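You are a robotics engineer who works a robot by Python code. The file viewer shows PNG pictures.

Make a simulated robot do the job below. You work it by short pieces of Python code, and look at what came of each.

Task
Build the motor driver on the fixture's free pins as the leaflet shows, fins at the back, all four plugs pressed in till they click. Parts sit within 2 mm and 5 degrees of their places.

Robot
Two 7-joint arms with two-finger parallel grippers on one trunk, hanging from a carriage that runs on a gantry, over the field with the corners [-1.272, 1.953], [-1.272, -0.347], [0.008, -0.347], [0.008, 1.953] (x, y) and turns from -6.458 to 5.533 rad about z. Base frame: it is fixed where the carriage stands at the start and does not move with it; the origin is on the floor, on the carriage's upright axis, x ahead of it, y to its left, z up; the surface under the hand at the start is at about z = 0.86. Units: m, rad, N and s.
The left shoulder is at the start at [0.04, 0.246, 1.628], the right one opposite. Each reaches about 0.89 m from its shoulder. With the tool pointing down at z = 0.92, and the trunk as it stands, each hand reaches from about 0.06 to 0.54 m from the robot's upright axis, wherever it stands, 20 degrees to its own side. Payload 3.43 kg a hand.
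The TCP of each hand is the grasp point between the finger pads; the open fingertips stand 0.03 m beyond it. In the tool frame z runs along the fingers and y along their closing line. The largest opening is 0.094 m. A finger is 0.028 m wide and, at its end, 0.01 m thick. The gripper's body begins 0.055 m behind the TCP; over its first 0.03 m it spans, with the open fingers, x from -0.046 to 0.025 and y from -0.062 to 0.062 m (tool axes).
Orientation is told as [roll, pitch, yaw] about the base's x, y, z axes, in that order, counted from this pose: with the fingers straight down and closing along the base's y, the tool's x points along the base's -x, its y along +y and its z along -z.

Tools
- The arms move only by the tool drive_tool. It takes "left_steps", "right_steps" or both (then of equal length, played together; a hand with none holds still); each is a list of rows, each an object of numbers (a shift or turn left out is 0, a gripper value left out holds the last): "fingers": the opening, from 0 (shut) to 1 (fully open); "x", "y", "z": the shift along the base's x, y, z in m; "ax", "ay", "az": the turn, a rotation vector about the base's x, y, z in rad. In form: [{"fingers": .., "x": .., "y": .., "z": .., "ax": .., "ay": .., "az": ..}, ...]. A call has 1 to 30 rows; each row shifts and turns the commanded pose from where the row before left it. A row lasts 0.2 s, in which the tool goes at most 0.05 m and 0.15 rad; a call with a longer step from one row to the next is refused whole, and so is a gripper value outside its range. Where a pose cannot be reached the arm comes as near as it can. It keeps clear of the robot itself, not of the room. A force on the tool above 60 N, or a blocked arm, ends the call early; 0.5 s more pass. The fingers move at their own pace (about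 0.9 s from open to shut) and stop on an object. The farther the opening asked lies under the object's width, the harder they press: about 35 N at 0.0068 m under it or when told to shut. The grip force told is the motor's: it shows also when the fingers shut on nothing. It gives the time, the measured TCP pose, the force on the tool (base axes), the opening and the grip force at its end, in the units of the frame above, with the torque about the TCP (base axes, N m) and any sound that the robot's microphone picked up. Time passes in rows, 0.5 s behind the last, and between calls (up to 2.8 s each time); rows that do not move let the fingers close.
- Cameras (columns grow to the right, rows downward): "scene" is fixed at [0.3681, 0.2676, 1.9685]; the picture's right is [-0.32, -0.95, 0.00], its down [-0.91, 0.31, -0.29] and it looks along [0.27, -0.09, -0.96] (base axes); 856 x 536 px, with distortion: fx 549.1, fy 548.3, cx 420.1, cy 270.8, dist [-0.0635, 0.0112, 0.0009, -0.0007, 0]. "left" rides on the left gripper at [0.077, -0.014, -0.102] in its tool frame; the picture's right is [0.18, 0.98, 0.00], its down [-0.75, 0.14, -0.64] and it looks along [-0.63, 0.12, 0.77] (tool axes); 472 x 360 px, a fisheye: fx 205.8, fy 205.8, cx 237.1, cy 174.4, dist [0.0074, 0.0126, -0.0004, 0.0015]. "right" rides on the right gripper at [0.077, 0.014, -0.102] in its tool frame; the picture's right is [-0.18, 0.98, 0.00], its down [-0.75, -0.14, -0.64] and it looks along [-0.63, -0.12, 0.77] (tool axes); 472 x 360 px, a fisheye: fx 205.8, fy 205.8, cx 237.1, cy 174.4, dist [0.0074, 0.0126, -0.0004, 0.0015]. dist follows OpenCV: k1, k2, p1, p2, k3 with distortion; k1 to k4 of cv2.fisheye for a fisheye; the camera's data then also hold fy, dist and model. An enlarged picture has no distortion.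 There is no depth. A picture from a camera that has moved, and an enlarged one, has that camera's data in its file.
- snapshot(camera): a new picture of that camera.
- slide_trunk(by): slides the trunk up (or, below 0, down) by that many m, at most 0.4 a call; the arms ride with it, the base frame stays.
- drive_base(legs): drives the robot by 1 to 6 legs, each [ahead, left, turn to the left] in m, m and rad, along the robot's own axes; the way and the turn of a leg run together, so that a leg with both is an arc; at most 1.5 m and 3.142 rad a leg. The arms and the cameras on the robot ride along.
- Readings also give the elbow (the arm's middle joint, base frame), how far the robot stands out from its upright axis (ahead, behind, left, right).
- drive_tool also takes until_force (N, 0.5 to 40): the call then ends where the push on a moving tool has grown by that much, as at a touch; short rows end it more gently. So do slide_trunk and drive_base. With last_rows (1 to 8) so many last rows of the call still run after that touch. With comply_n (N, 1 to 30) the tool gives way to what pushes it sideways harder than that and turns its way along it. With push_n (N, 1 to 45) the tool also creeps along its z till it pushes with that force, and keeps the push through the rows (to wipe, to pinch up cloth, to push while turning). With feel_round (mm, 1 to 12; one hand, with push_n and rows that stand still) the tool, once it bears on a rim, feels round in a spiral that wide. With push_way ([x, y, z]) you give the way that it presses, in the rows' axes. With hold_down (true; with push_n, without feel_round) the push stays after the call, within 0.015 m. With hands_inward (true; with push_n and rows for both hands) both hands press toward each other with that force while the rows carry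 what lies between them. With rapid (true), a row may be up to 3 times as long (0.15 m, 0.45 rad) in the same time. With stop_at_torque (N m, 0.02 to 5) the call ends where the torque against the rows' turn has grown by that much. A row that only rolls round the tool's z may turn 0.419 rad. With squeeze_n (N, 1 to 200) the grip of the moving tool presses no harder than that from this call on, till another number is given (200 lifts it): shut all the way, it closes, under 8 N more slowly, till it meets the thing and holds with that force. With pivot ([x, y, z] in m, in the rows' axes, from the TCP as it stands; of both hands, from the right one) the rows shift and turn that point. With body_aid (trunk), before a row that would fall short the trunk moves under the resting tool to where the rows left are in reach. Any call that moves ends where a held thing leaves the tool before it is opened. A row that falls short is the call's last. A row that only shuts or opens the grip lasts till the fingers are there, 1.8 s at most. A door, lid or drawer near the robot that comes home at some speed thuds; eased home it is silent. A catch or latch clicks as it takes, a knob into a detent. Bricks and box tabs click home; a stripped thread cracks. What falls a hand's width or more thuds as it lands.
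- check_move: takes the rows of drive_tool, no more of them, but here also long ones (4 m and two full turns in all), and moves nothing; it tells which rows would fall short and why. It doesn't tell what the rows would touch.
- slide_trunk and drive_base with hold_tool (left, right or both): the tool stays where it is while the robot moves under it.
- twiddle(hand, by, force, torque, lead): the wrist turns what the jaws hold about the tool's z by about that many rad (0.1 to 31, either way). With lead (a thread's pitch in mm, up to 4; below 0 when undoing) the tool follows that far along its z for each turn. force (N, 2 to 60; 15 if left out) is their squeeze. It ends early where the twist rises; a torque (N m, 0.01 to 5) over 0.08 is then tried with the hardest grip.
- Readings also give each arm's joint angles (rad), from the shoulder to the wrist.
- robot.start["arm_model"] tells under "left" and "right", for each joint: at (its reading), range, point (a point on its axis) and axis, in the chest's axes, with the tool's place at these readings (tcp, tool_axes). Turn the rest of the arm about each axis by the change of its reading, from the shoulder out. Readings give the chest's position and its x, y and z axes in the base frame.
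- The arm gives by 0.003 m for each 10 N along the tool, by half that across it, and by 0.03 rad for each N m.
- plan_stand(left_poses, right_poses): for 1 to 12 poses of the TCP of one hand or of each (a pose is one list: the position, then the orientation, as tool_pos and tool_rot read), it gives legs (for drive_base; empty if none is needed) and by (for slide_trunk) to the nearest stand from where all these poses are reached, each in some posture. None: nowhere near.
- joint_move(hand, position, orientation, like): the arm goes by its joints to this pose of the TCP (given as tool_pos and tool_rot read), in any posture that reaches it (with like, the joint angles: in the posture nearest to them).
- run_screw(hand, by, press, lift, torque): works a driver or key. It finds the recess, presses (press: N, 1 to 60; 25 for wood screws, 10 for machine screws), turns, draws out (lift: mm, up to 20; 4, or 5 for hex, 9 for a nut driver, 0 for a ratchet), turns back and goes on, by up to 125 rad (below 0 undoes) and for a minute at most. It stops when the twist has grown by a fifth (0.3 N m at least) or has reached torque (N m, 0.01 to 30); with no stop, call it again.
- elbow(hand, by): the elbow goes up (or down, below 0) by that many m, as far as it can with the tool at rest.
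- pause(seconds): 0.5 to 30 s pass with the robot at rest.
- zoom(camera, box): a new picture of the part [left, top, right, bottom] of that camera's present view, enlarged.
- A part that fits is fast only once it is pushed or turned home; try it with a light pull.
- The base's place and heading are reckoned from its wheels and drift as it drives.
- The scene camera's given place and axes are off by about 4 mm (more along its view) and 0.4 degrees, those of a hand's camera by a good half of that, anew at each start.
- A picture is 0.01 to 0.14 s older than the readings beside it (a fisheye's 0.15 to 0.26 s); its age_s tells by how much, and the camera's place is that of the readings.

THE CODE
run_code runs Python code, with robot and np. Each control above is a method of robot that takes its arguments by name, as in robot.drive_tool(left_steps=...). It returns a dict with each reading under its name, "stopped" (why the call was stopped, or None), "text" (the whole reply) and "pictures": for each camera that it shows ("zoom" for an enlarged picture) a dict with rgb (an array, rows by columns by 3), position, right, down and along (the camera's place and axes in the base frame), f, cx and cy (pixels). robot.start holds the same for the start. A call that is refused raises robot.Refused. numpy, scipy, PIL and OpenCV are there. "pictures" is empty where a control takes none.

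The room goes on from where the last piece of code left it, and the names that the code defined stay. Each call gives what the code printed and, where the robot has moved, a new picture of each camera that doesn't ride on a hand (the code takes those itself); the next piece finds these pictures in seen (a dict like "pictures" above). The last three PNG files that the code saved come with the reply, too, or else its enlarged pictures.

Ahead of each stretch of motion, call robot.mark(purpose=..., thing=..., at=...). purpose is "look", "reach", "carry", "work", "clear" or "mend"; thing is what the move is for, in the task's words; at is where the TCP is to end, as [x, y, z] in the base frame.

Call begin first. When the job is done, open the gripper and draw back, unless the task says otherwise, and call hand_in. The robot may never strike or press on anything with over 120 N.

Request:
begin()

```text
The code runs in /workdir/runs/start0.
time_s: 0.0
left_tool_pos: [0.4774, 0.4579, 1.2119]
left_tool_rot: [0.002, 0.0, 0.001]
left_ft_force: [-0.1, -0.4, 0.4]
left_wrist_torque: [0.02, -0.02, 0.02]
left_gripper_width: 0.0942
left_grasp_force: 0.0
left_joint angles: [0.276, 0.302, 0.134, 1.527, 0.745, -1.943, -0.929]
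left_elbow: [0.1533, 0.3501, 1.3252]
right_tool_pos: [0.5519, -0.049, 1.1436]
right_tool_rot: [-0.001, -0.001, 0.0]
right_ft_force: [-0.4, -0.2, -0.1]
right_wrist_torque: [0.0, 0.01, 0.02]
right_gripper_width: 0.0939
right_grasp_force: 0.1
right_joint angles: [0.456, -0.168, -0.333, 1.148, 0.026, -1.632, 0.347]
right_elbow: [0.2132, -0.1784, 1.3424]
trunk travel left (down, up): [-0.781, 0.0]
robot x, y, heading: [0.001, -0.0023, 0.002]
stands out: [0.6, 0.094, 0.52, 0.312]
chest position: [0.0004, -0.0005, 1.6272]
chest axes: [[1.0, 0.0, 0.0], [0.0, 1.0, 0.0], [0.0, 0.0, 1.0]]
at 0 s; pictures: scene
```

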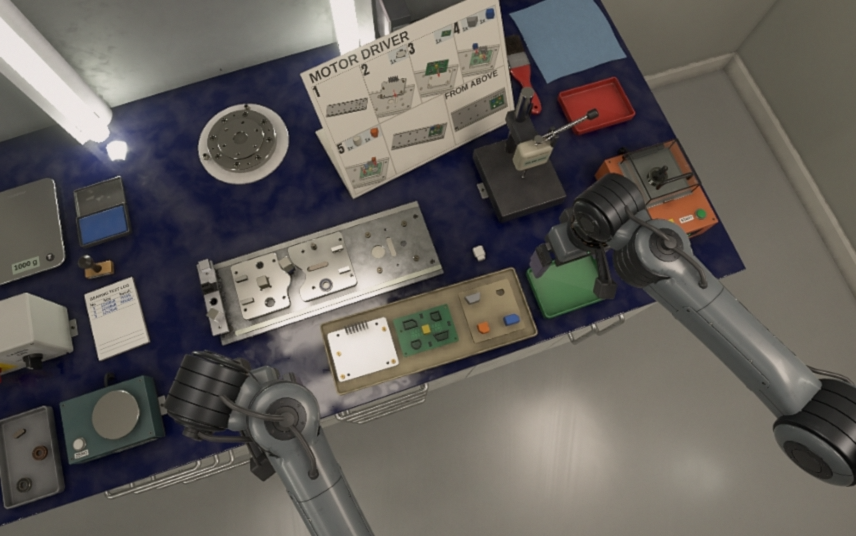

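```python
from PIL import Image
import cv2
def sv(p,name):
    Image.fromarray(p['rgb']).save(name)
r=robot.zoom(camera='scene',box=[295,0,525,200]); print(r['text']); sv(r['pictures']['zoom'],'a.png')
r=robot.zoom(camera='scene',box=[310,255,550,400]); sv(r['pictures']['zoom'],'b.png')
r=robot.zoom(camera='scene',box=[190,190,500,350]); sv(r['pictures']['zoom'],'c.png')
print({k:v for k,v in r['pictures']['zoom'].items() if k!='rgb'}, r['pictures']['zoom']['rgb'].shape)
print(robot.start.keys())
```

```text
2.61 times; it has an f, cx and cy of its own
{'position': array([0.3681, 0.2676, 1.9685]), 'right': array([-0.3239, -0.9461,  0.    ]), 'down': array([-0.9065,  0.3103, -0.2864]), 'along': array([ 0.271 , -0.0928, -0.9581]), 'f': 1501.4, 'cx': 636.6, 'cy': 270.8, 'age_s': 0.034} (537, 856, 3)
dict_keys(['stopped', 'text', 'time_s', 'left_tool_pos', 'left_tool_rot', 'left_ft_force', 'left_wrist_torque', 'left_gripper_width', 'left_grasp_force', 'left_joint angles', 'left_elbow', 'right_tool_pos', 'right_tool_rot', 'right_ft_force', 'right_wrist_torque', 'right_gripper_width', 'right_grasp_force', 'right_joint angles', 'right_elbow', 'trunk travel left (down, up)', 'robot x, y, heading', 'stands out', 'chest position', 'chest axes', 'pictures', 'arm_model'])
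at 0 s; pictures: a.png, b.png, c.png
```

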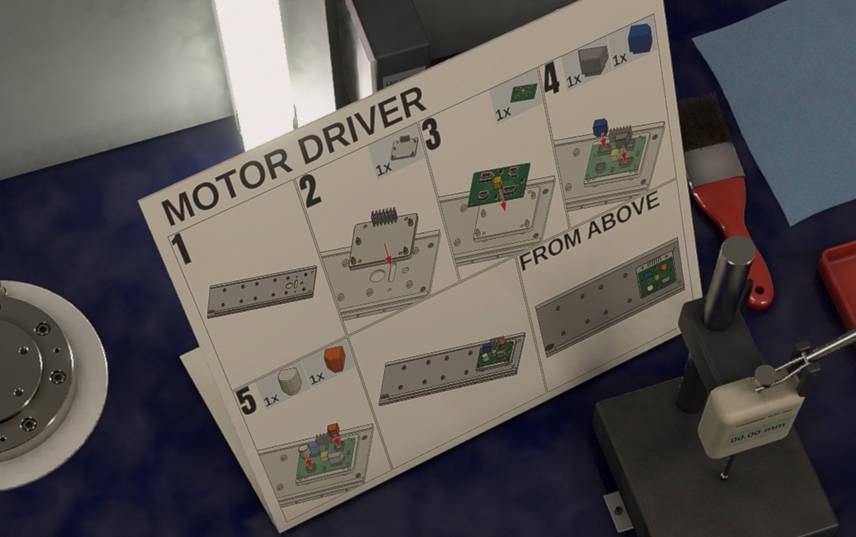

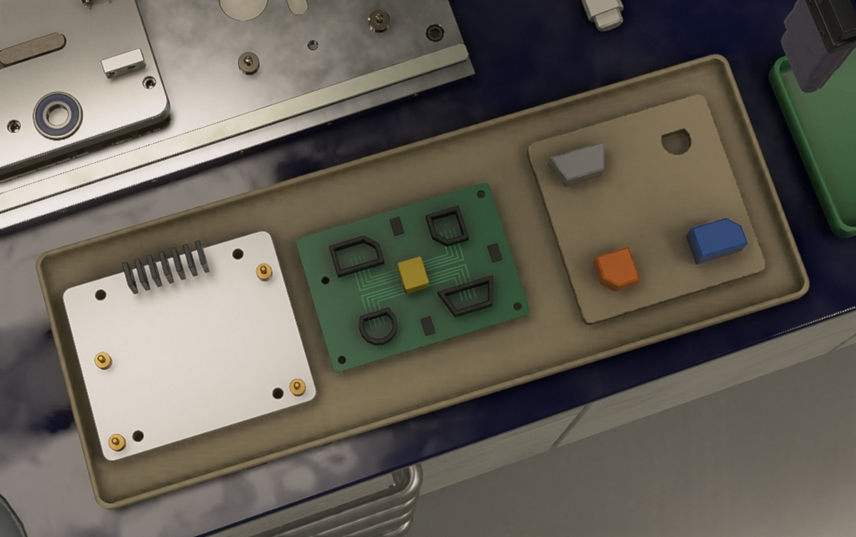

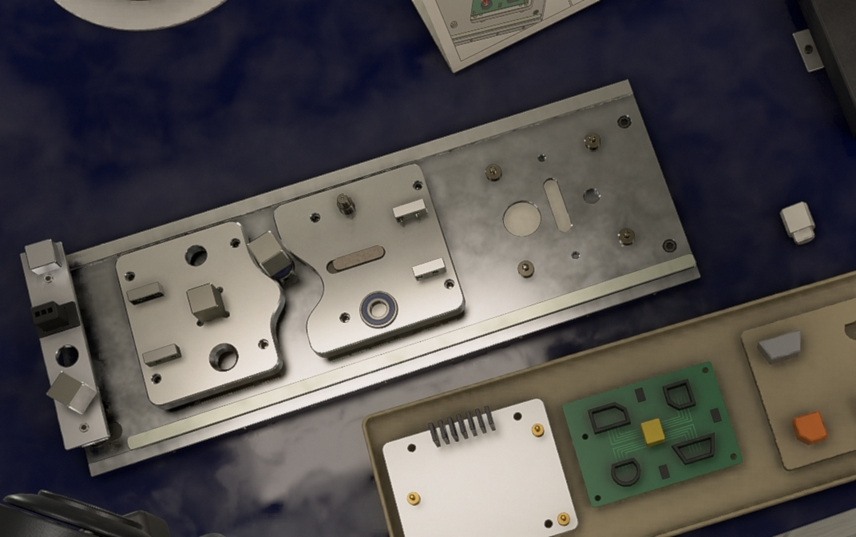

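```python
def zz(box,name,cam='scene'):
    r=robot.zoom(camera=cam,box=box); p=r['pictures']['zoom']; sv(p,name); return p
zz([360,35,470,125],'a.png');zz([430,0,520,90],'b.png');zz([325,115,415,200],'c.png')
```

```text
at 0 s; pictures: a.png, b.png, c.png
```

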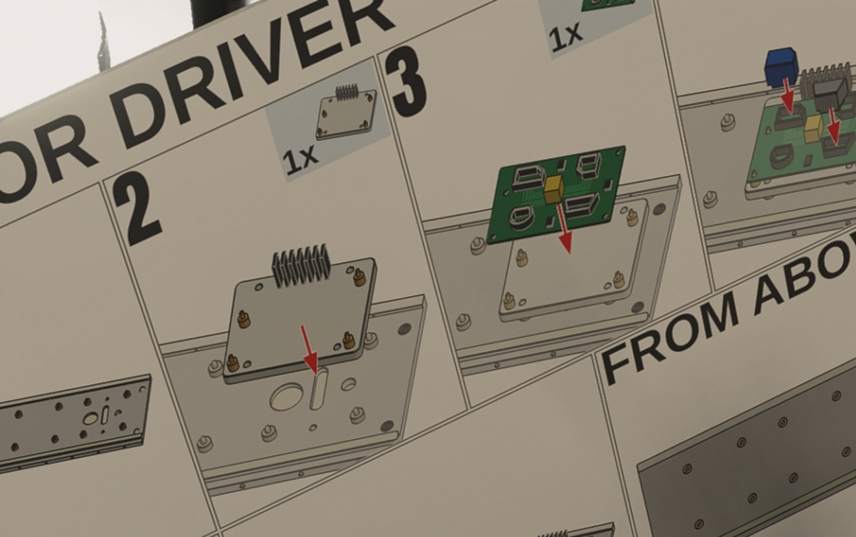

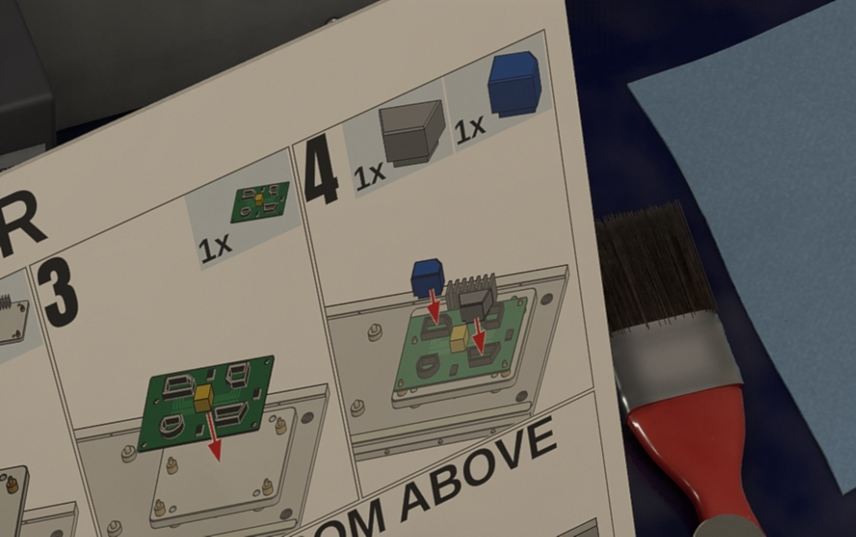

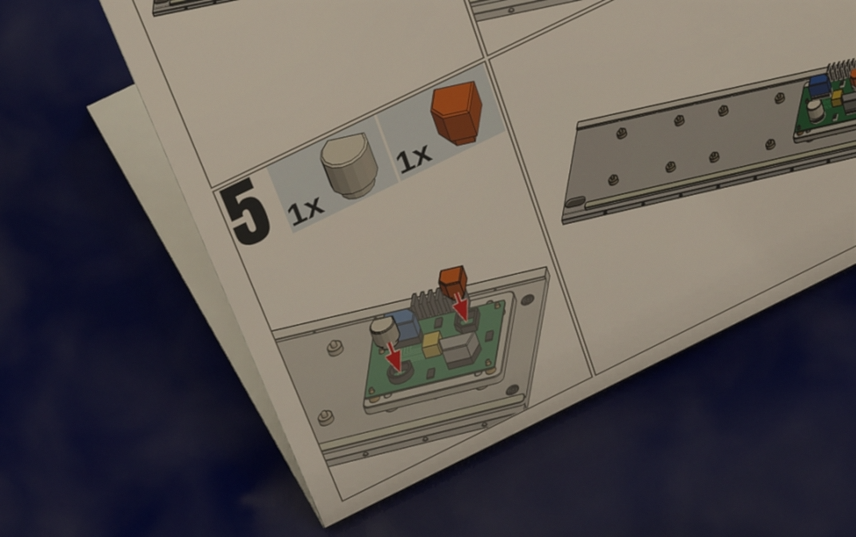

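```python
zz([465,80,520,120],'a.png');zz([410,112,460,150],'b.png');zz([455,235,503,270],'c.png')
```

```text
at 0 s; pictures: a.png, b.png, c.png
```

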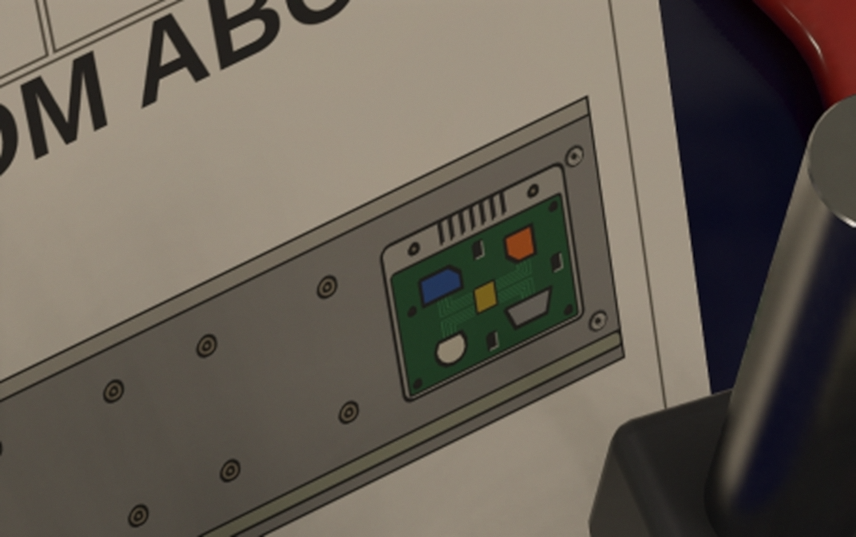

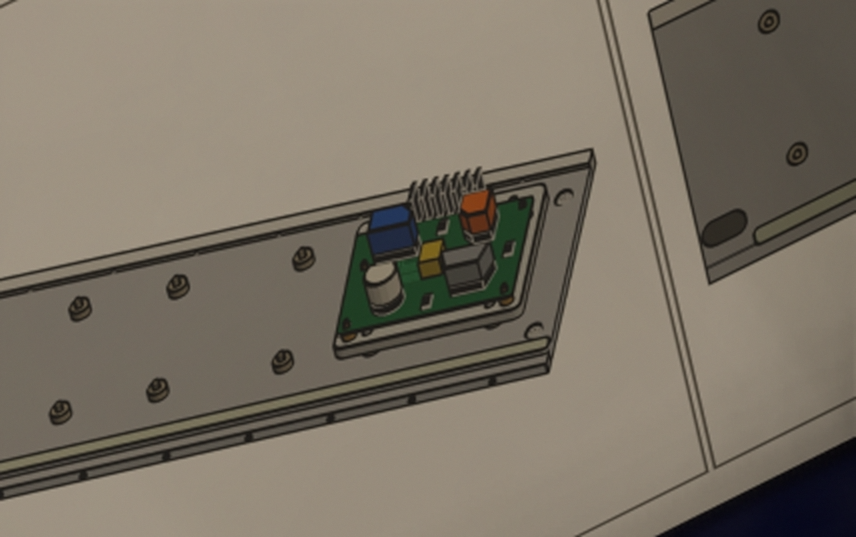

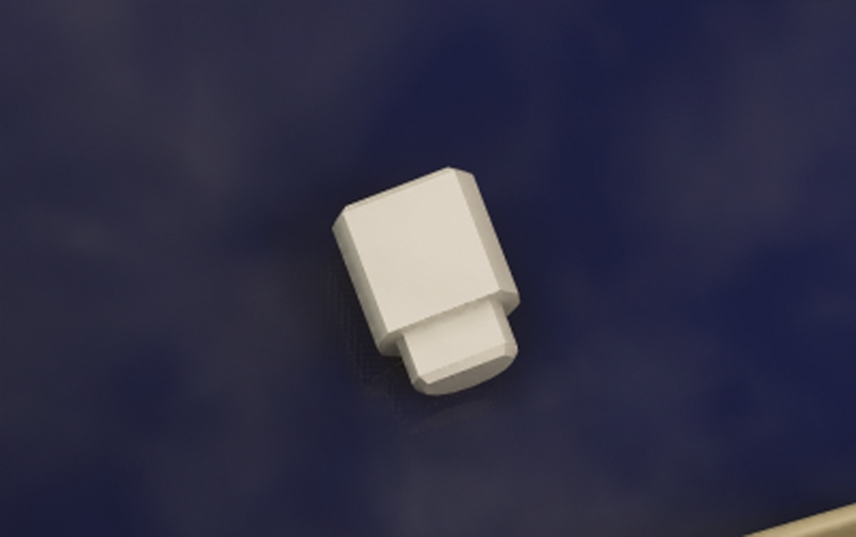

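```python
def snap(cam,name=None):
    r=robot.snapshot(camera=cam); p=r['pictures'][cam]
    if name: sv(p,name)
    return p
pl=snap('left','a.png'); pr=snap('right','b.png')
print({k:v for k,v in pl.items() if k!='rgb'})
print({k:v for k,v in pr.items() if k!='rgb'})
print(robot.start['arm_model'])
ps=zz([450,270,535,345],'c.png')
```

```text
{'position': array([0.4026, 0.4432, 1.312 ]), 'right': array([-0.1842,  0.9829, -0.0011]), 'down': array([0.7541, 0.1421, 0.6412]), 'along': array([ 0.6303,  0.1173, -0.7675]), 'f': 205.8, 'cx': 237.1, 'cy': 174.4, 'fy': 205.8, 'dist': array([ 0.0074,  0.0126, -0.0004,  0.0015]), 'model': 'fisheye', 'age_s': 0.175}
{'position': array([ 0.4762, -0.0363,  1.2463]), 'right': array([ 1.848e-01,  9.828e-01, -6.000e-04]), 'down': array([ 0.7535, -0.1413,  0.6422]), 'along': array([ 0.631 , -0.1191, -0.7666]), 'f': 205.8, 'cx': 237.1, 'cy': 174.4, 'fy': 205.8, 'dist': array([ 0.0074,  0.0126, -0.0004,  0.0015]), 'model': 'fisheye', 'age_s': 0.197}
{'left': {'at': [0.27489, 0.30159, 0.13526, 1.52751, 0.74508, -1.94308, -0.92782], 'range': [[-1.15192, 2.96706], [-0.40143, 2.56563], [-2.56563, 2.56563], [0.03491, 2.51327], [-1.46608, 1.46608], [-2.00713, 2.00713], [-3.00197, 3.00197]], 'point': [[0.04, 0.1732, 0.0], [0.04, 0.2462, 0.0], [0.0663, 0.2764, -0.0934], [0.1573, 0.3508, -0.3017], [0.4339, 0.4, -0.2551], [0.4776, 0.4582, -0.2267], [0.4776, 0.4582, -0.2817]], 'axis': [[0.0, -1.0, 0.0], [0.9624, 0.0, 0.2715], [-0.2592, -0.297, 0.919], [0.2096, -0.9462, -0.2467], [-0.2182, -0.2912, 0.9315], [0.8003, -0.5996, 0.0001], [-0.0001, 0.0, 1.0]], 'slides': [False, False, False, False, False, False, False], 'tcp': [0.4776, 0.4582, -0.4167], 'tool_axes': [[-1.0, 0.0, -0.0001], [0.0, 1.0, 0.0], [0.0001, 0.0, -1.0]]}, 'right': {'at': [0.45536,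 -0.16825, -0.33388, 1.14843, 0.02531, -1.63171, 0.34715], 'range': [[-1.15192, 2.96706], [-0.40143, 2.56563], [-2.56563, 2.56563], [0.03491, 2.51327], [-1.46608, 1.46608], [-2.00713, 2.00713], [-3.00197, 3.00197]], 'point': [[0.04, -0.1732, 0.0], [0.04, -0.2462, 0.0], [0.0841, -0.2292, -0.09], [0.2127, -0.1793, -0.2854], [0.4776, -0.0759, -0.2994], [0.551, -0.0493, -0.2946], [0.551, -0.0493, -0.3496]], 'axis': [[0.0, -1.0, 0.0], [-0.8981, 0.0, -0.4397], [0.4335, 0.1675, -0.8854], [0.3639, -0.9315, 0.0019], [0.0575, 0.0204, -0.9981], [0.3402, -0.9404, 0.0004], [0.0002, -0.0003, -1.0]], 'slides': [False, False, False, False, False, False, False], 'tcp': [0.551, -0.0494, -0.4846], 'tool_axes': [[-1.0, 0.0, -0.0002], [0.0, 1.0, -0.0003], [0.0002, -0.0003, -1.0]]}}
at 0 s; pictures: a.png, b.png, c.png
```

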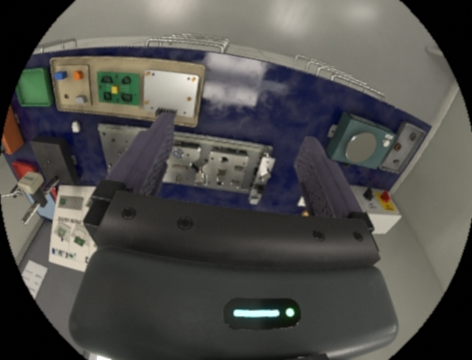

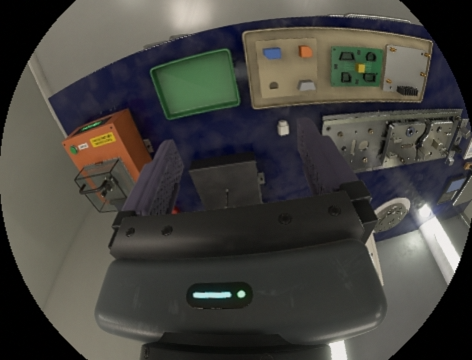

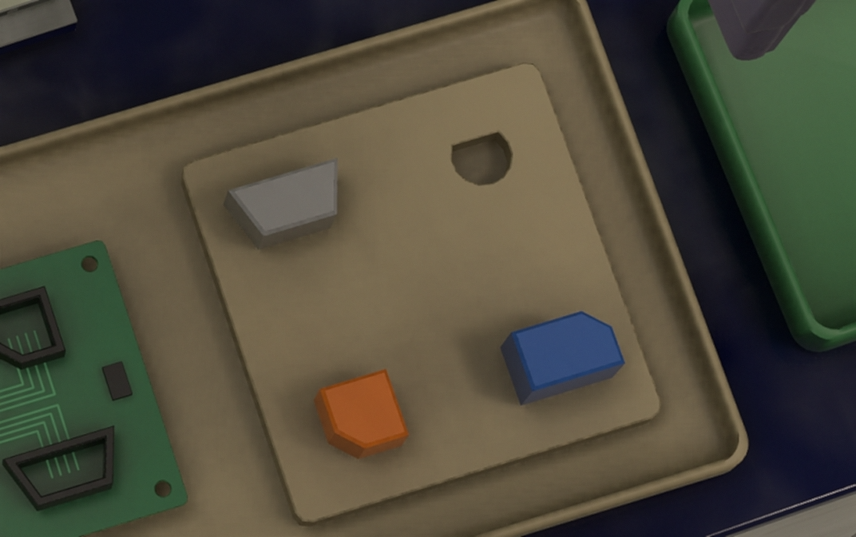

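```python
import pickle, os
from scipy.spatial.transform import Rotation as Rot
from scipy.optimize import least_squares
np.set_printoptions(precision=4,suppress=True,linewidth=160)
def ray(p,u,v):
    d=p['right']*(u-p['cx'])/p['f']+p['down']*(v-p['cy'])/p.get('fy',p['f'])+p['along']
    return np.array(p['position']),d/np.linalg.norm(d)
def hit(p,u,v,z):
    o,d=ray(p,u,v); return o+d*(z-o[2])/d[2]
def proj(p,X):
    X=np.asarray(X,float)-p['position']
    x=X@p['right'];y=X@p['down'];z=X@p['along']
    if p.get('model')=='fisheye':
        r=np.hypot(x,y);th=np.arctan2(r,z);k=p['dist']
        td=th*(1+k[0]*th**2+k[1]*th**4+k[2]*th**6+k[3]*th**8)
        return np.stack([p['cx']+p['f']*td*x/r,p['cy']+p['fy']*td*y/r],-1)
    x=x/z;y=y/z
    if 'dist' in p and p['dist'] is not None:
        k1,k2,p1,p2,k3=p['dist'];r2=x*x+y*y;s=1+k1*r2+k2*r2**2+k3*r2**3
        x,y=x*s+2*p1*x*y+p2*(r2+2*x*x),y*s+p1*(r2+2*y*y)+2*p2*x*y
    return np.stack([p['cx']+p['f']*x,p['cy']+p.get('fy',p['f'])*y],-1)
def tri(obs):
    A=np.zeros((3,3));b=np.zeros(3);rs=[]
    for p,u,v in obs:
        o,d=ray(p,u,v);M=np.eye(3)-np.outer(d,d);A+=M;b+=M@o;rs.append((o,M))
    X=np.linalg.solve(A,b)
    return X,[np.linalg.norm(M@(X-o)) for o,M in rs]
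def meta(p): return {k:v for k,v in p.items() if k!='rgb'}
S0=robot.start['pictures']['scene']; print(meta(S0))
R1=zz([320,30,440,120],'a.png','right'); print(meta(R1),R1['rgb'].shape)
R2=zz([235,35,335,145],'b.png','right'); print(meta(R2),R2['rgb'].shape)
L1=zz([90,55,210,145],'c.png','left'); print(meta(L1),L1['rgb'].shape)
```

```text
{'position': array([0.3681, 0.2676, 1.9685]), 'right': array([-0.3239, -0.9461,  0.    ]), 'down': array([-0.9065,  0.3103, -0.2864]), 'along': array([ 0.271 , -0.0928, -0.9581]), 'f': 549.1, 'cx': 420.1, 'cy': 270.8, 'fy': 548.3, 'dist': array([-0.0635,  0.0112,  0.0009, -0.0007,  0.    ]), 'model': 'radial', 'age_s': 0.034}
{'position': array([ 0.4762, -0.0363,  1.2463]), 'right': array([ 0.1848,  0.9828, -0.0006]), 'down': array([ 0.7535, -0.1413,  0.6422]), 'along': array([ 0.631 , -0.1191, -0.7666]), 'f': 253.9, 'cx': -72.7, 'cy': 544.4, 'age_s': 0.197} (472, 472, 3)
{'position': array([ 0.4762, -0.0363,  1.2463]), 'right': array([ 0.1848,  0.9828, -0.0006]), 'down': array([ 0.7535, -0.1413,  0.6422]), 'along': array([ 0.631 , -0.1191, -0.7666]), 'f': 645.6, 'cx': 41.5, 'cy': 564.7, 'age_s': 0.197} (472, 472, 3)
{'position': array([0.4026, 0.4432, 1.312 ]), 'right': array([-0.1842,  0.9829, -0.0011]), 'down': array([0.7541, 0.1421, 0.6412]), 'along': array([ 0.6303,  0.1173, -0.7675]), 'f': 549.4, 'cx': 545.1, 'cy': 496.8, 'age_s': 0.175} (472, 472, 3)
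at 0 s; pictures: a.png, b.png, c.png
```

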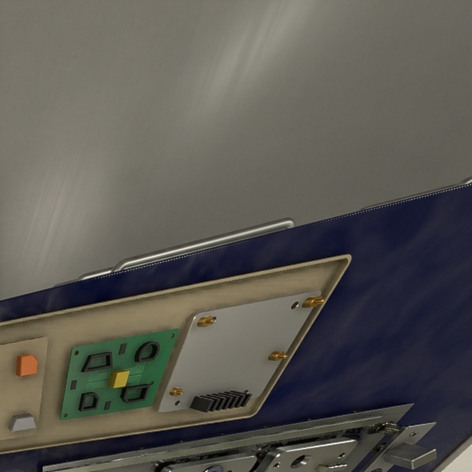

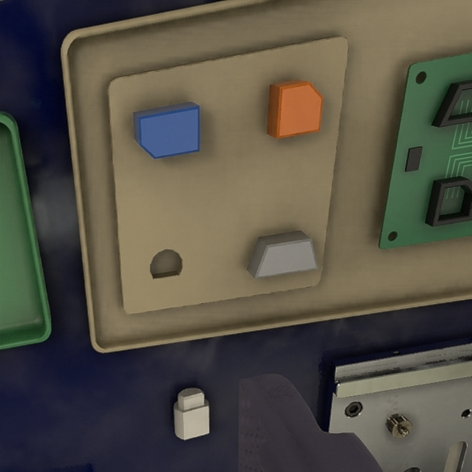

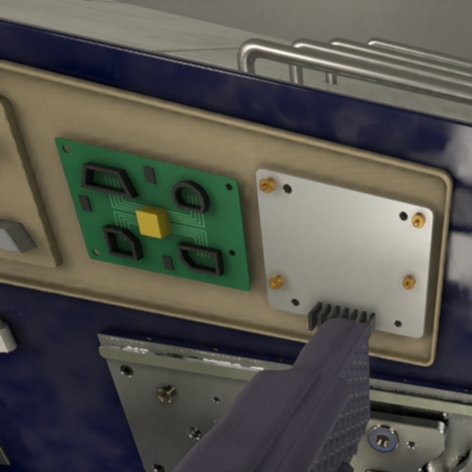

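```python
SH=zz([318,305,414,385],'a.png'); SB=zz([385,300,475,360],'b.png'); SF=zz([355,205,450,280],'c.png')
for p in (SH,SB,SF): print(p['f'],p['cx'],p['cy'],p['rgb'].shape)
```

```text
3658.6 789.7 -228.6 (537, 856, 3)
4888.6 339.3 -260.7 (537, 856, 3)
3915.4 553.6 471.0 (537, 856, 3)
at 0 s; pictures: a.png, b.png, c.png
```

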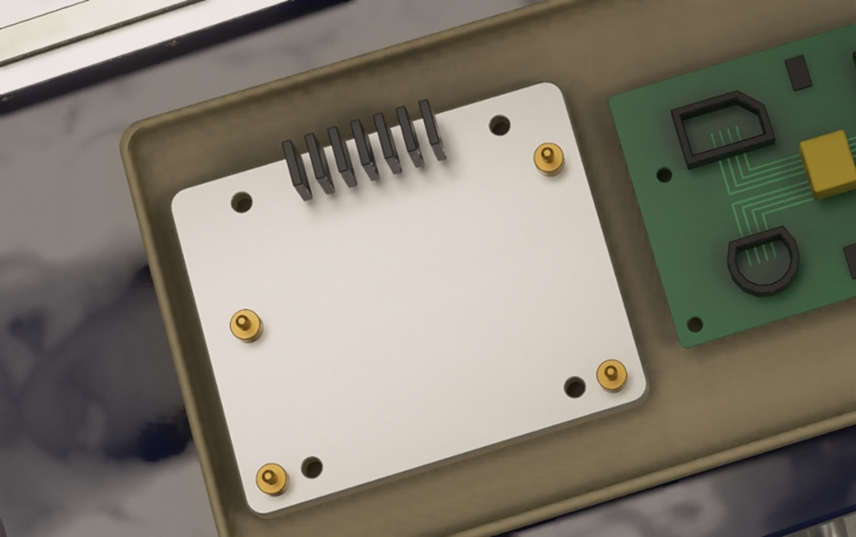

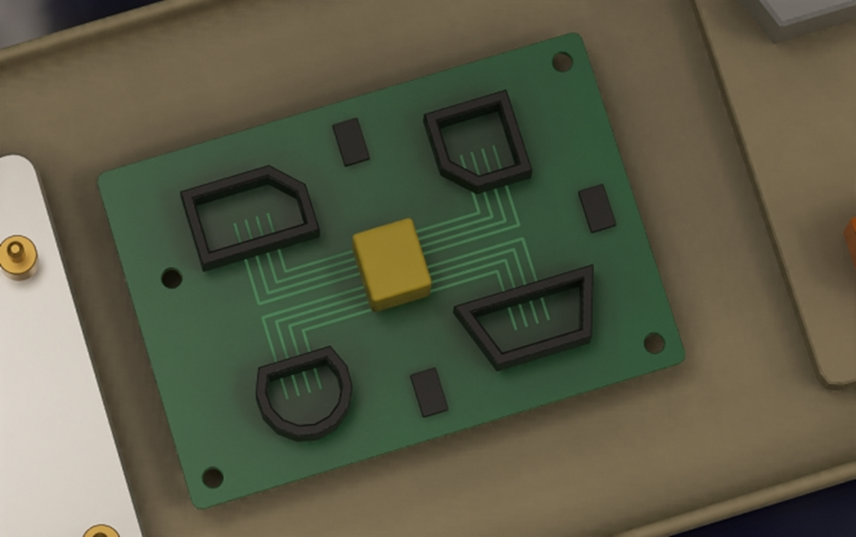

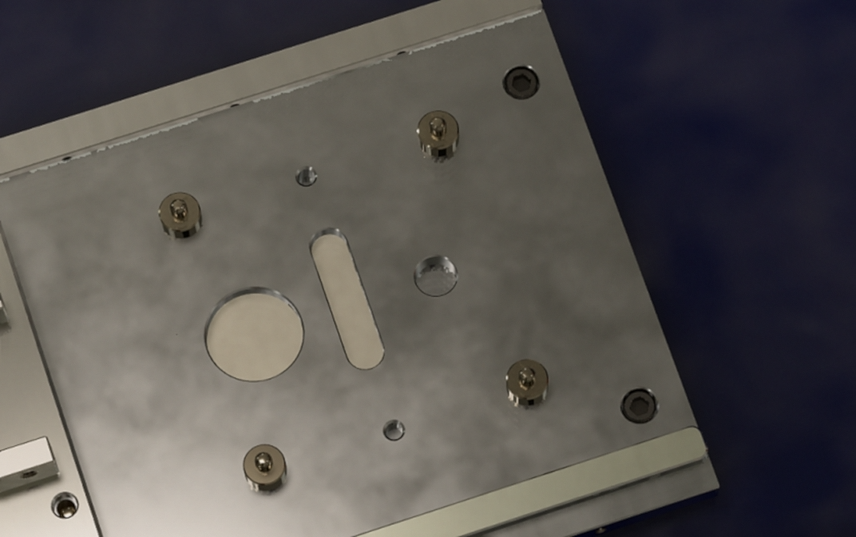

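```python
def up(p,name,k=2):
    im=cv2.resize(p['rgb'],None,fx=k,fy=k,interpolation=cv2.INTER_CUBIC); Image.fromarray(im).save(name)
def zh(cam,box,name=None):
    p=robot.zoom(camera=cam,box=[float(b) for b in box])['pictures']['zoom']
    if name: up(p,name)
    return p
LH=zh('left',[138,62,204,124],'a.png'); RB=zh('right',[328,42,384,92],'b.png'); RH=zh('right',[385,48,428,98],'c.png')
for p in (LH,RB,RH): print(p['f'],p['cx'],p['cy'],p['rgb'].shape)
```

```text
1131.0 659.2 752.3 (472, 472, 3)
896.7 -448.7 854.0 (472, 472, 3)
724.8 -664.2 783.5 (472, 472, 3)
at 0 s; pictures: a.png, b.png, c.png
```

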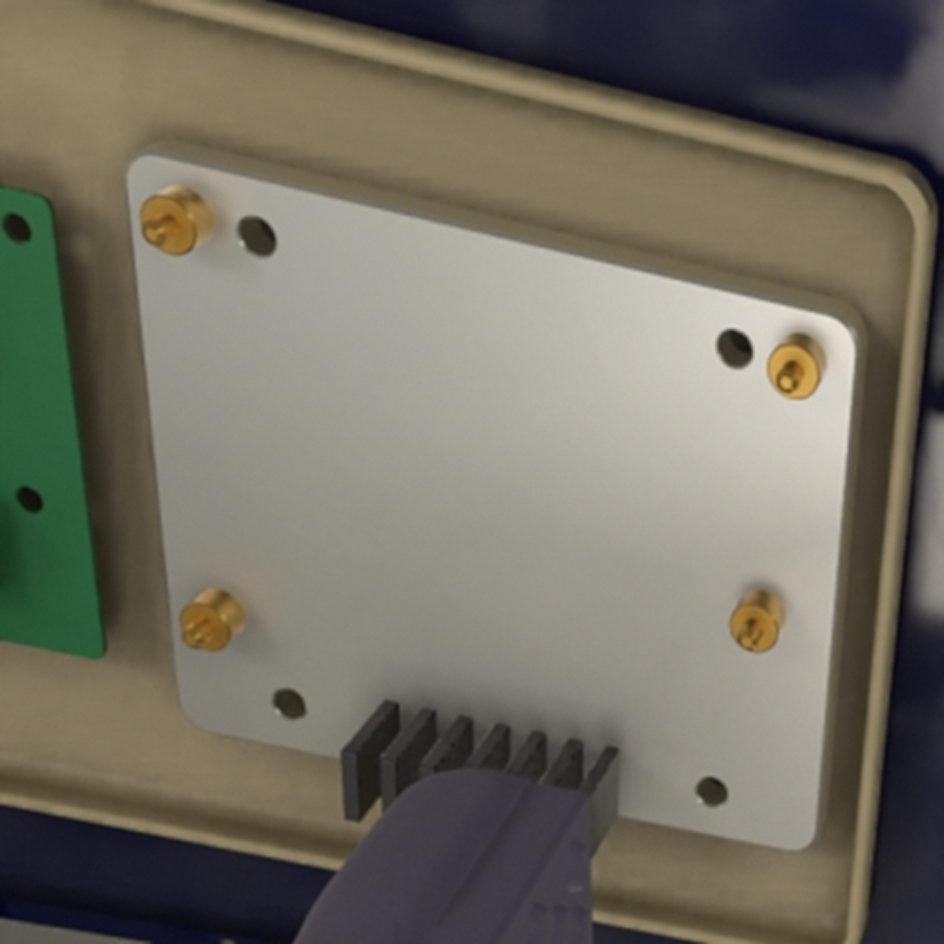

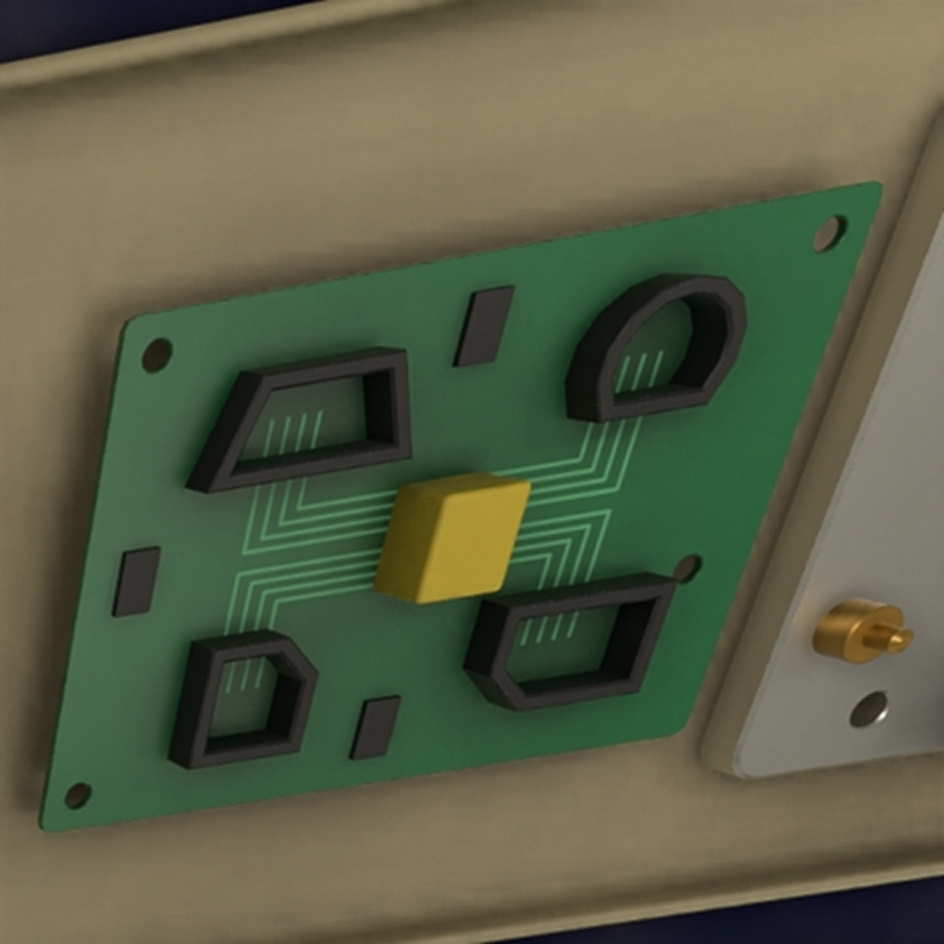

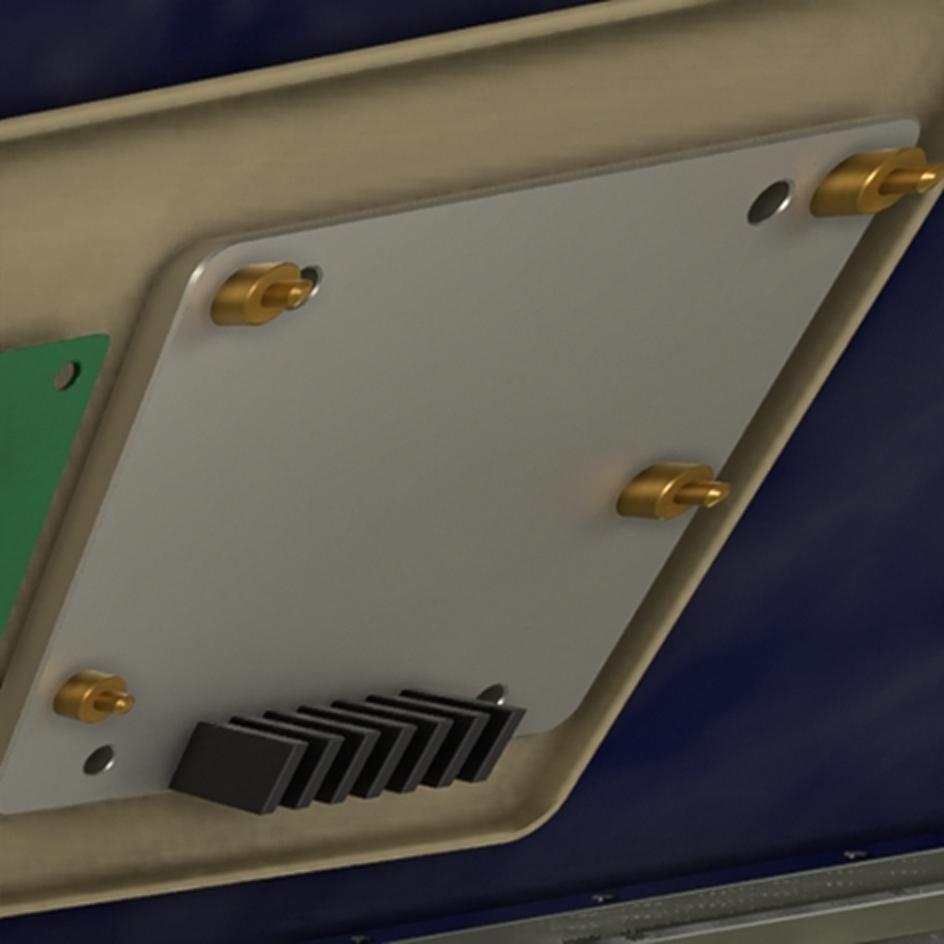

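```python
def U(p,u,v): return (p,(u+.5)/2-.5,(v+.5)/2-.5)
O={}
O['hBL']=[(SH,241.5,202),U(LH,711,791)]
O['hBR']=[(SH,499.5,125),U(LH,289,704),U(RH,99,759),U(RB,869,709)]
O['hFL']=[(SH,312,467),U(LH,735,348),U(RH,771,202)]
O['hFR']=[(SH,574.5,387),U(LH,257,236)]
O['bBR']=[(SB,562.5,61.5),U(RB,78,795)]
O['bFR']=[(SB,654,343),U(RB,157,355)]
O['bFL']=[(SB,212.5,477),U(RB,829,233),U(LH,16,227)]
O['bML']=[(SB,171.5,278),U(RB,686,568),U(LH,29,498)]
O['finRF']=[(SH,435,143),U(RH,303,742),U(LH,349,751)]
O['finRB']=[(SH,424,101),U(RH,268,812),U(LH,353,818)]
O['finLF']=[(SH,299,184),U(RH,521,710)]
O['finLB']=[(SH,287,142),U(RH,480,780)]
O['cubeBR']=[(SB,412,218),U(RB,416,603)]
O['cubeBL']=[(SB,353,233),U(RB,499,592)]
O['cubeFL']=[(SB,371,301),U(RB,531,481)]
O['cubeFR']=[(SB,431,286),U(RB,445,494)]
O['tipFR']=[(SH,611,371),U(RH,308,292),U(LH,153,233)]
O['tipFL']=[(SH,270,476),U(RH,938,177),U(LH,787,383)]
O['tipML']=[(SH,244,321),U(RH,725,493),U(LH,749,639)]
O['tipBR']=[(SH,547,153),U(RH,130,702),U(LH,194,639)]
for k,o in O.items():
    X,r=tri(o);print(k,X,np.array(r)*1000)
```

```text
hBL [0.5992 0.3598 0.8841] [1.9975 1.9975]
hBR [0.6052 0.2763 0.8677] [6.0893 4.1941 3.1837 3.2895]
hFL [0.5237 0.3614 0.867 ] [4.4181 3.992  4.719 ]
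hFR [0.5148 0.2834 0.8864] [1.2619 1.2619]
bBR [0.5947 0.1357 0.8608] [3.8743 3.8743]
bFR [0.5259 0.1386 0.8584] [3.2902 3.2902]
bFL [0.5266 0.2395 0.8698] [5.0019 4.8212 4.1899]
bML [0.5726 0.2338 0.87  ] [5.2537 4.7887 3.8813]
finRF [0.5993 0.2964 0.8943] [4.8739 4.354  3.4202]
finRB [0.6128 0.2959 0.8943] [4.9118 4.6108 3.2793]
finLF [0.6032 0.3424 0.8894] [3.8204 3.8204]
finLB [0.6167 0.342  0.8893] [3.9674 3.9674]
cubeBR [0.5684 0.1824 0.8764] [3.7488 3.7488]
cubeBL [0.5693 0.1962 0.8766] [3.6643 3.6643]
cubeFL [0.5534 0.1975 0.875 ] [3.4786 3.4786]
cubeFR [0.5524 0.1835 0.875 ] [3.6865 3.6865]
tipFR [0.5195 0.2682 0.8838] [4.5646 4.9056 4.0162]
tipFL [0.5234 0.373  0.8819] [4.1986 4.6963 3.5251]
tipML [0.5694 0.3673 0.8821] [4.1705 4.6262 3.2982]
tipBR [0.5878 0.2659 0.8834] [4.8334 4.4005 3.432 ]
at 0 s; pictures: none, as the robot has not moved
```

```python
RF=zh('right',[322,110,385,172],'a.png'); RW=zh('right',[270,114,298,142],'b.png'); RP=zh('right',[258,40,320,96],'c.png')
for p in (RF,RW,RP): print(p['f'],p['cx'],p['cy'],p['rgb'].shape)
SW=robot.zoom(camera='scene',box=[455,235,503,270])['pictures']['zoom']
SP=ps
```

```text
1016.7 -444.3 441.5 (472, 472, 3)
1760.7 -183.6 651.0 (472, 472, 3)
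1154.6 -114.5 935.4 (472, 472, 3)
at 0 s; pictures: a.png, b.png, c.png
```

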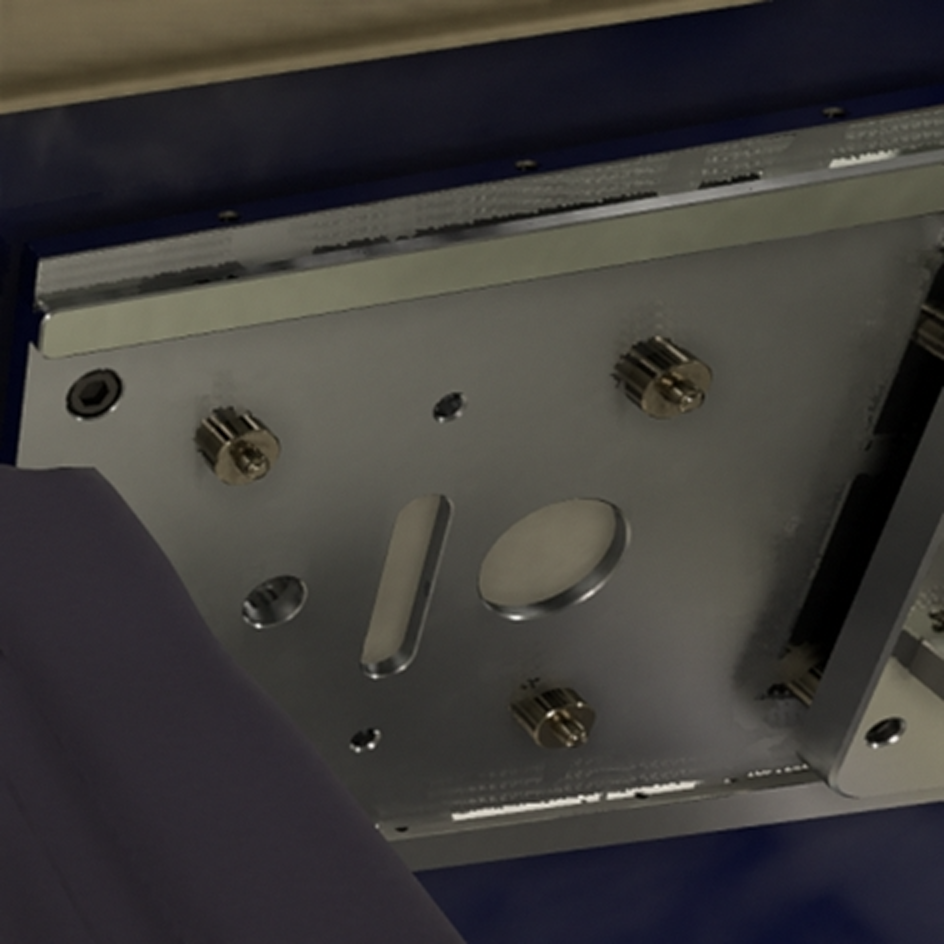

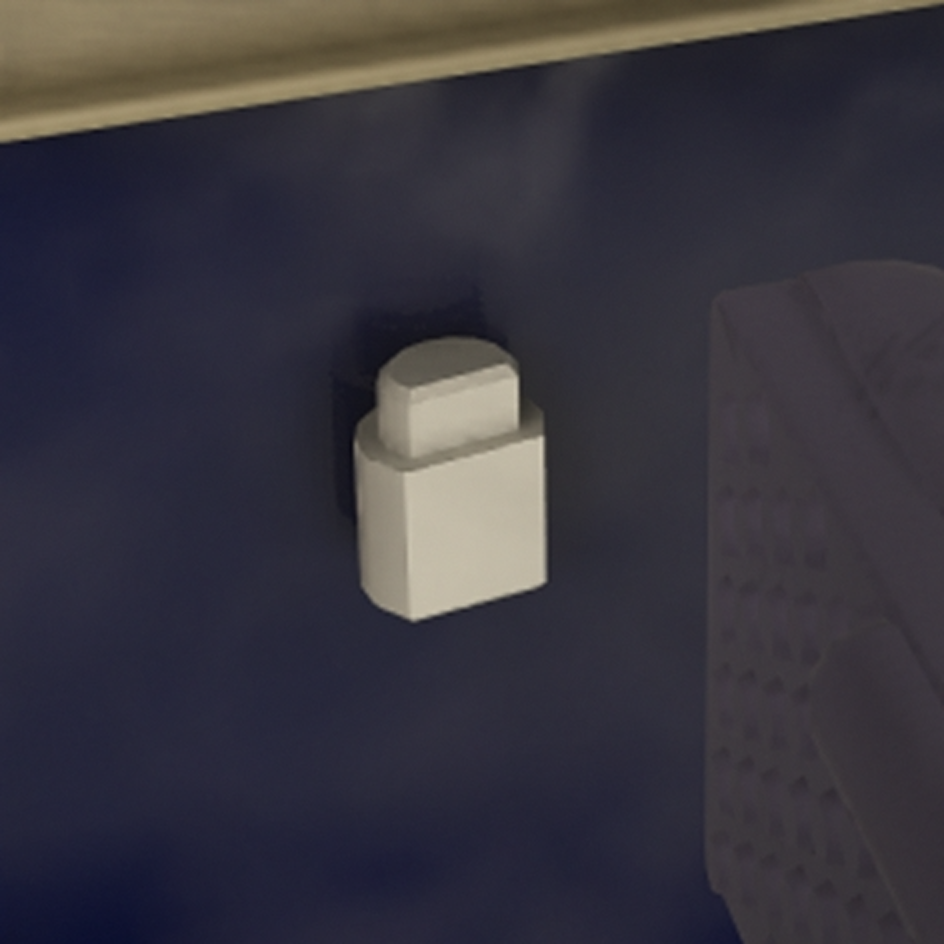

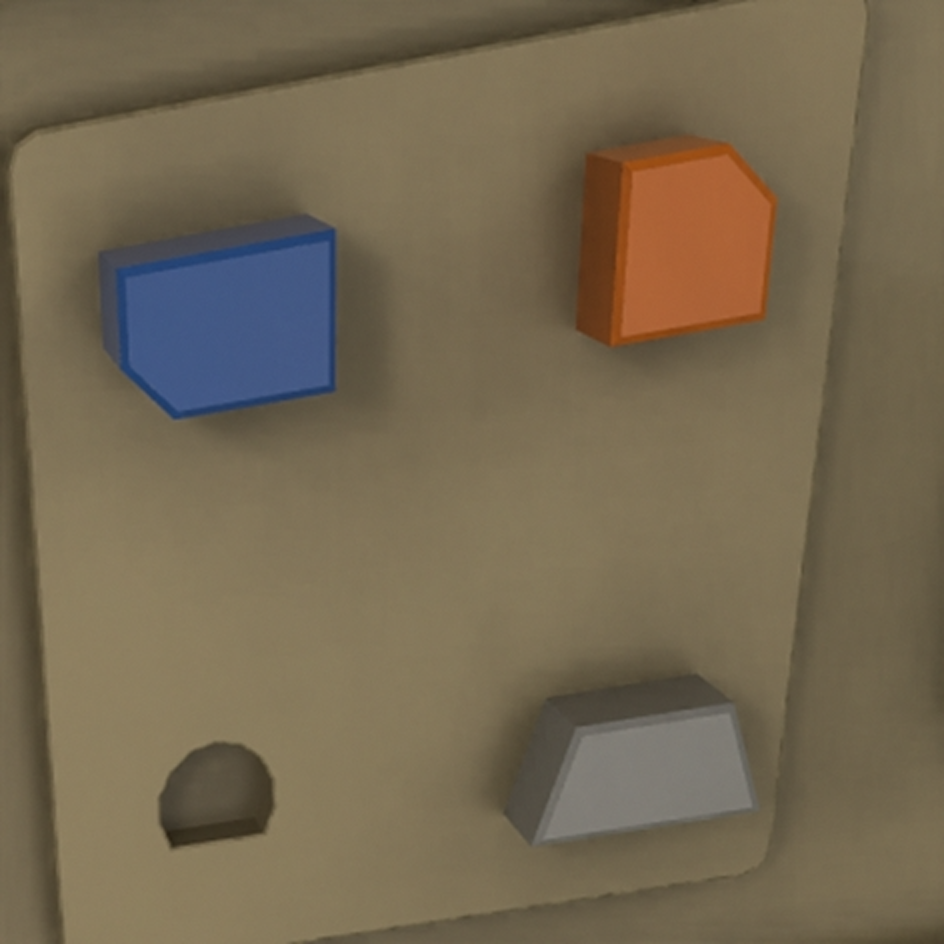

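```python
for p in (SH,SB,SF,SW,SP,S0): p['cam']='scene'
for p in (LH,L1): p['cam']='left'
for p in (RB,RH,RF,RW,RP,R1,R2): p['cam']='right'
O['fScrewF']=[(SF,639.5,406),U(RF,95,394)]
O['fSmallF']=[(SF,394,430),U(RF,450,407)]
O['fSmallB']=[(SF,306.5,176),U(RF,365,740)]
O['fMid']=[(SF,436,275.5),U(RF,274,602)]
O['fBig']=[(SF,254.5,334),U(RF,554,559)]
O['pFR']=[(SF,527,380),U(RF,248,458)]
O['pFL']=[(SF,264.5,465),U(RF,679,389)]
O['pBL']=[(SF,179.5,212),U(RF,564,725)]
O['wBR']=[(SW,451,166),U(RW,414,620)]
O['wBL']=[(SW,344,206),U(RW,546,581)]
O['wFR']=[(SW,500,291),U(RW,406,471)]
O['wFL']=[(SW,392,332),U(RW,544,434)]
O['blFL']=[(SP,533,391),U(RP,329,240)]
O['blBL']=[(SP,515,334),U(RP,329,385)]
O['blFR']=[(SP,621,361),U(RP,127,277)]
O['orBR']=[(SP,385,372),U(RP,622,335)]
O['orFR']=[(SP,404,429),U(RP,633,171)]
O['orBL']=[(SP,323,393),U(RP,761,313)]
O['grBR']=[(SP,333,164),U(RP,546,837)]
O['grBL']=[(SP,235,195),U(RP,751,804)]
O['grFR']=[(SP,331,210),U(RP,584,738)]
O['grFL']=[(SP,264,231),U(RP,727,714)]
O['pockR']=[(SP,500,132),U(RP,171,849)]
O['pockL']=[(SP,452,147),U(RP,266,833)]
CAL={'scene':np.zeros(6),'left':np.zeros(6),'right':np.zeros(6)}
def cor(p,c=None):
    c=CAL[p['cam']] if c is None else c
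    M=np.stack([p['right'],p['down'],p['along']],1)
    u,_,vt=np.linalg.svd(M);M=u@vt
    M2=M@Rot.from_rotvec(c[3:]).as_matrix()
    q=dict(p);q['position']=np.array(p['position'])+M@c[:3];q['right'],q['down'],q['along']=M2.T
    return q
LEVEL=[['hBL','hBR','hFL','hFR'],['bBR','bFR','bFL','bML'],['finRF','finRB','finLF','finLB'],['fScrewF','fSmallF','fSmallB','fMid','fBig'],['pFR','pFL','pBL'],['tipFR','tipFL','tipML','tipBR'],['blFL','blBL','blFR','orBR','orFR','orBL','grBR','grBL','grFR','grFL']]
def BA():
    ks=list(O);X0=np.array([tri([(cor(p),u,v) for p,u,v in O[k]])[0] for k in ks])
    cams=['scene','left','right']
    sg={'scene':np.r_[.004,.004,.006,[np.radians(.4)]*3],'left':np.r_[[.0022]*3,[np.radians(.22)]*3]};sg['right']=sg['left']
    def f(x):
        C={c:x[6*i:6*i+6] for i,c in enumerate(cams)};X=x[18:].reshape(-1,3);r=[];cache={}
        for k,Xk in zip(ks,X):
            for p,u,v in O[k]:
                if id(p) not in cache: cache[id(p)]=cor(p,C[p['cam']])
                r+=list((proj(cache[id(p)],Xk)-[u,v])/(p['f']/3500 if p['cam']=='scene' else max(.7,p['f']/1400)))
        for c in cams: r+=list(C[c]/sg[c])
        for g in LEVEL:
            z=np.array([X[ks.index(k),2] for k in g]);r+=list((z-z.mean())/.0002)
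        return np.array(r)
    s=least_squares(f,np.r_[np.concatenate([CAL[c] for c in cams]),X0.ravel()],loss='soft_l1',x_scale=.001)
    for i,c in enumerate(cams): CAL[c]=s.x[6*i:6*i+6];print(c,CAL[c][:3]*1000,np.degrees(CAL[c][3:]))
    print('rms',np.sqrt(np.mean(s.fun**2)))
    return dict(zip(ks,s.x[18:].reshape(-1,3)))
P=BA()
for k,v in P.items(): print(k,v,np.round(np.array(tri([(cor(p),u,v_) for p,u,v_ in O[k]])[1])*1000,2))
```

```text
scene [ 0.534   0.3528 -4.4061] [ 0.3538  0.0935 -0.0467]
left [-0.6134  0.5926  5.1819] [-0.2905  0.2108  0.0686]
right [ 0.0455 -0.7614 -2.3113] [-0.0216  0.0509 -0.0649]
rms 0.6097347579175246
hBL [0.6093 0.3586 0.8682] [0.2 0.2]
hBR [0.6065 0.2771 0.8682] [0.29 0.22 0.25 0.08]
hFL [0.5259 0.3614 0.8682] [0.09 0.08 0.02]
hFR [0.5232 0.28   0.8682] [0.02 0.02]
bBR [0.5944 0.1329 0.869 ] [0.05 0.05]
bFR [0.5258 0.1352 0.869 ] [0.09 0.09]
bFL [0.5292 0.2398 0.869 ] [0.26 0.19 0.11]
bML [0.5754 0.2342 0.869 ] [0.24 0.12 0.15]
finRF [0.6018 0.297  0.8944] [0.19 0.21 0.03]
finRB [0.6153 0.2964 0.8944] [0.13 0.14 0.15]
finLF [0.6033 0.3391 0.8945] [0.03 0.03]
finLB [0.6167 0.3387 0.8944] [0.12 0.12]
cubeBR [0.5683 0.1791 0.8841] [0.06 0.06]
cubeBL [0.5693 0.1929 0.884 ] [0.02 0.02]
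cubeFL [0.5534 0.194  0.8828] [0.1 0.1]
cubeFR [0.5525 0.1801 0.8831] [0.11 0.11]
tipFR [0.522  0.2685 0.8834] [0.21 0.13 0.17]
tipFL [0.5256 0.373  0.8833] [0.37 0.08 0.3 ]
tipML [0.5715 0.3676 0.8833] [0.44 0.19 0.36]
tipBR [0.5904 0.2664 0.8833] [0.25 0.29 0.13]
fScrewF [0.6965 0.1255 0.8673] [0.17 0.17]
fSmallF [0.7128 0.1969 0.8673] [0.04 0.04]
fSmallB [0.7978 0.1969 0.8673] [0. 0.]
fMid [0.7549 0.1699 0.8673] [0.09 0.09]
fBig [0.7547 0.2271 0.8673] [0.05 0.05]
pFR [0.7132 0.1552 0.8735] [0.27 0.27]
pFL [0.7129 0.2369 0.8735] [0.06 0.06]
pBL [0.7966 0.2367 0.8735] [0. 0.]
wBR [0.6951 0.0173 0.8736] [0.14 0.14]
wBL [0.695  0.0335 0.8701] [0.45 0.45]
wFR [0.6752 0.0173 0.8737] [0.03 0.03]
wFL [0.6751 0.0336 0.8708] [0.09 0.09]
blFL [0.5167 0.0289 0.8845] [0.46 0.46]
blBL [0.5329 0.0283 0.8846] [0.03 0.03]
blFR [0.516  0.0029 0.8846] [0.1 0.1]
orBR [0.5343 0.0665 0.8846] [0.15 0.15]
orFR [0.5168 0.0672 0.8845] [0.45 0.45]
orBL [0.5351 0.0845 0.8845] [0.28 0.28]
grBR [0.5965 0.0586 0.8845] [0.15 0.15]
grBL [0.5973 0.0883 0.8845] [0.33 0.33]
grFR [0.5837 0.0637 0.8845] [0. 0.]
grFL [0.5842 0.084  0.8845] [0.06 0.06]
pockR [0.5935 0.0054 0.8668] [0.17 0.17]
pockL [0.594  0.0202 0.8663] [0.21 0.21]
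at 0 s; pictures: none, as the robot has not moved
```

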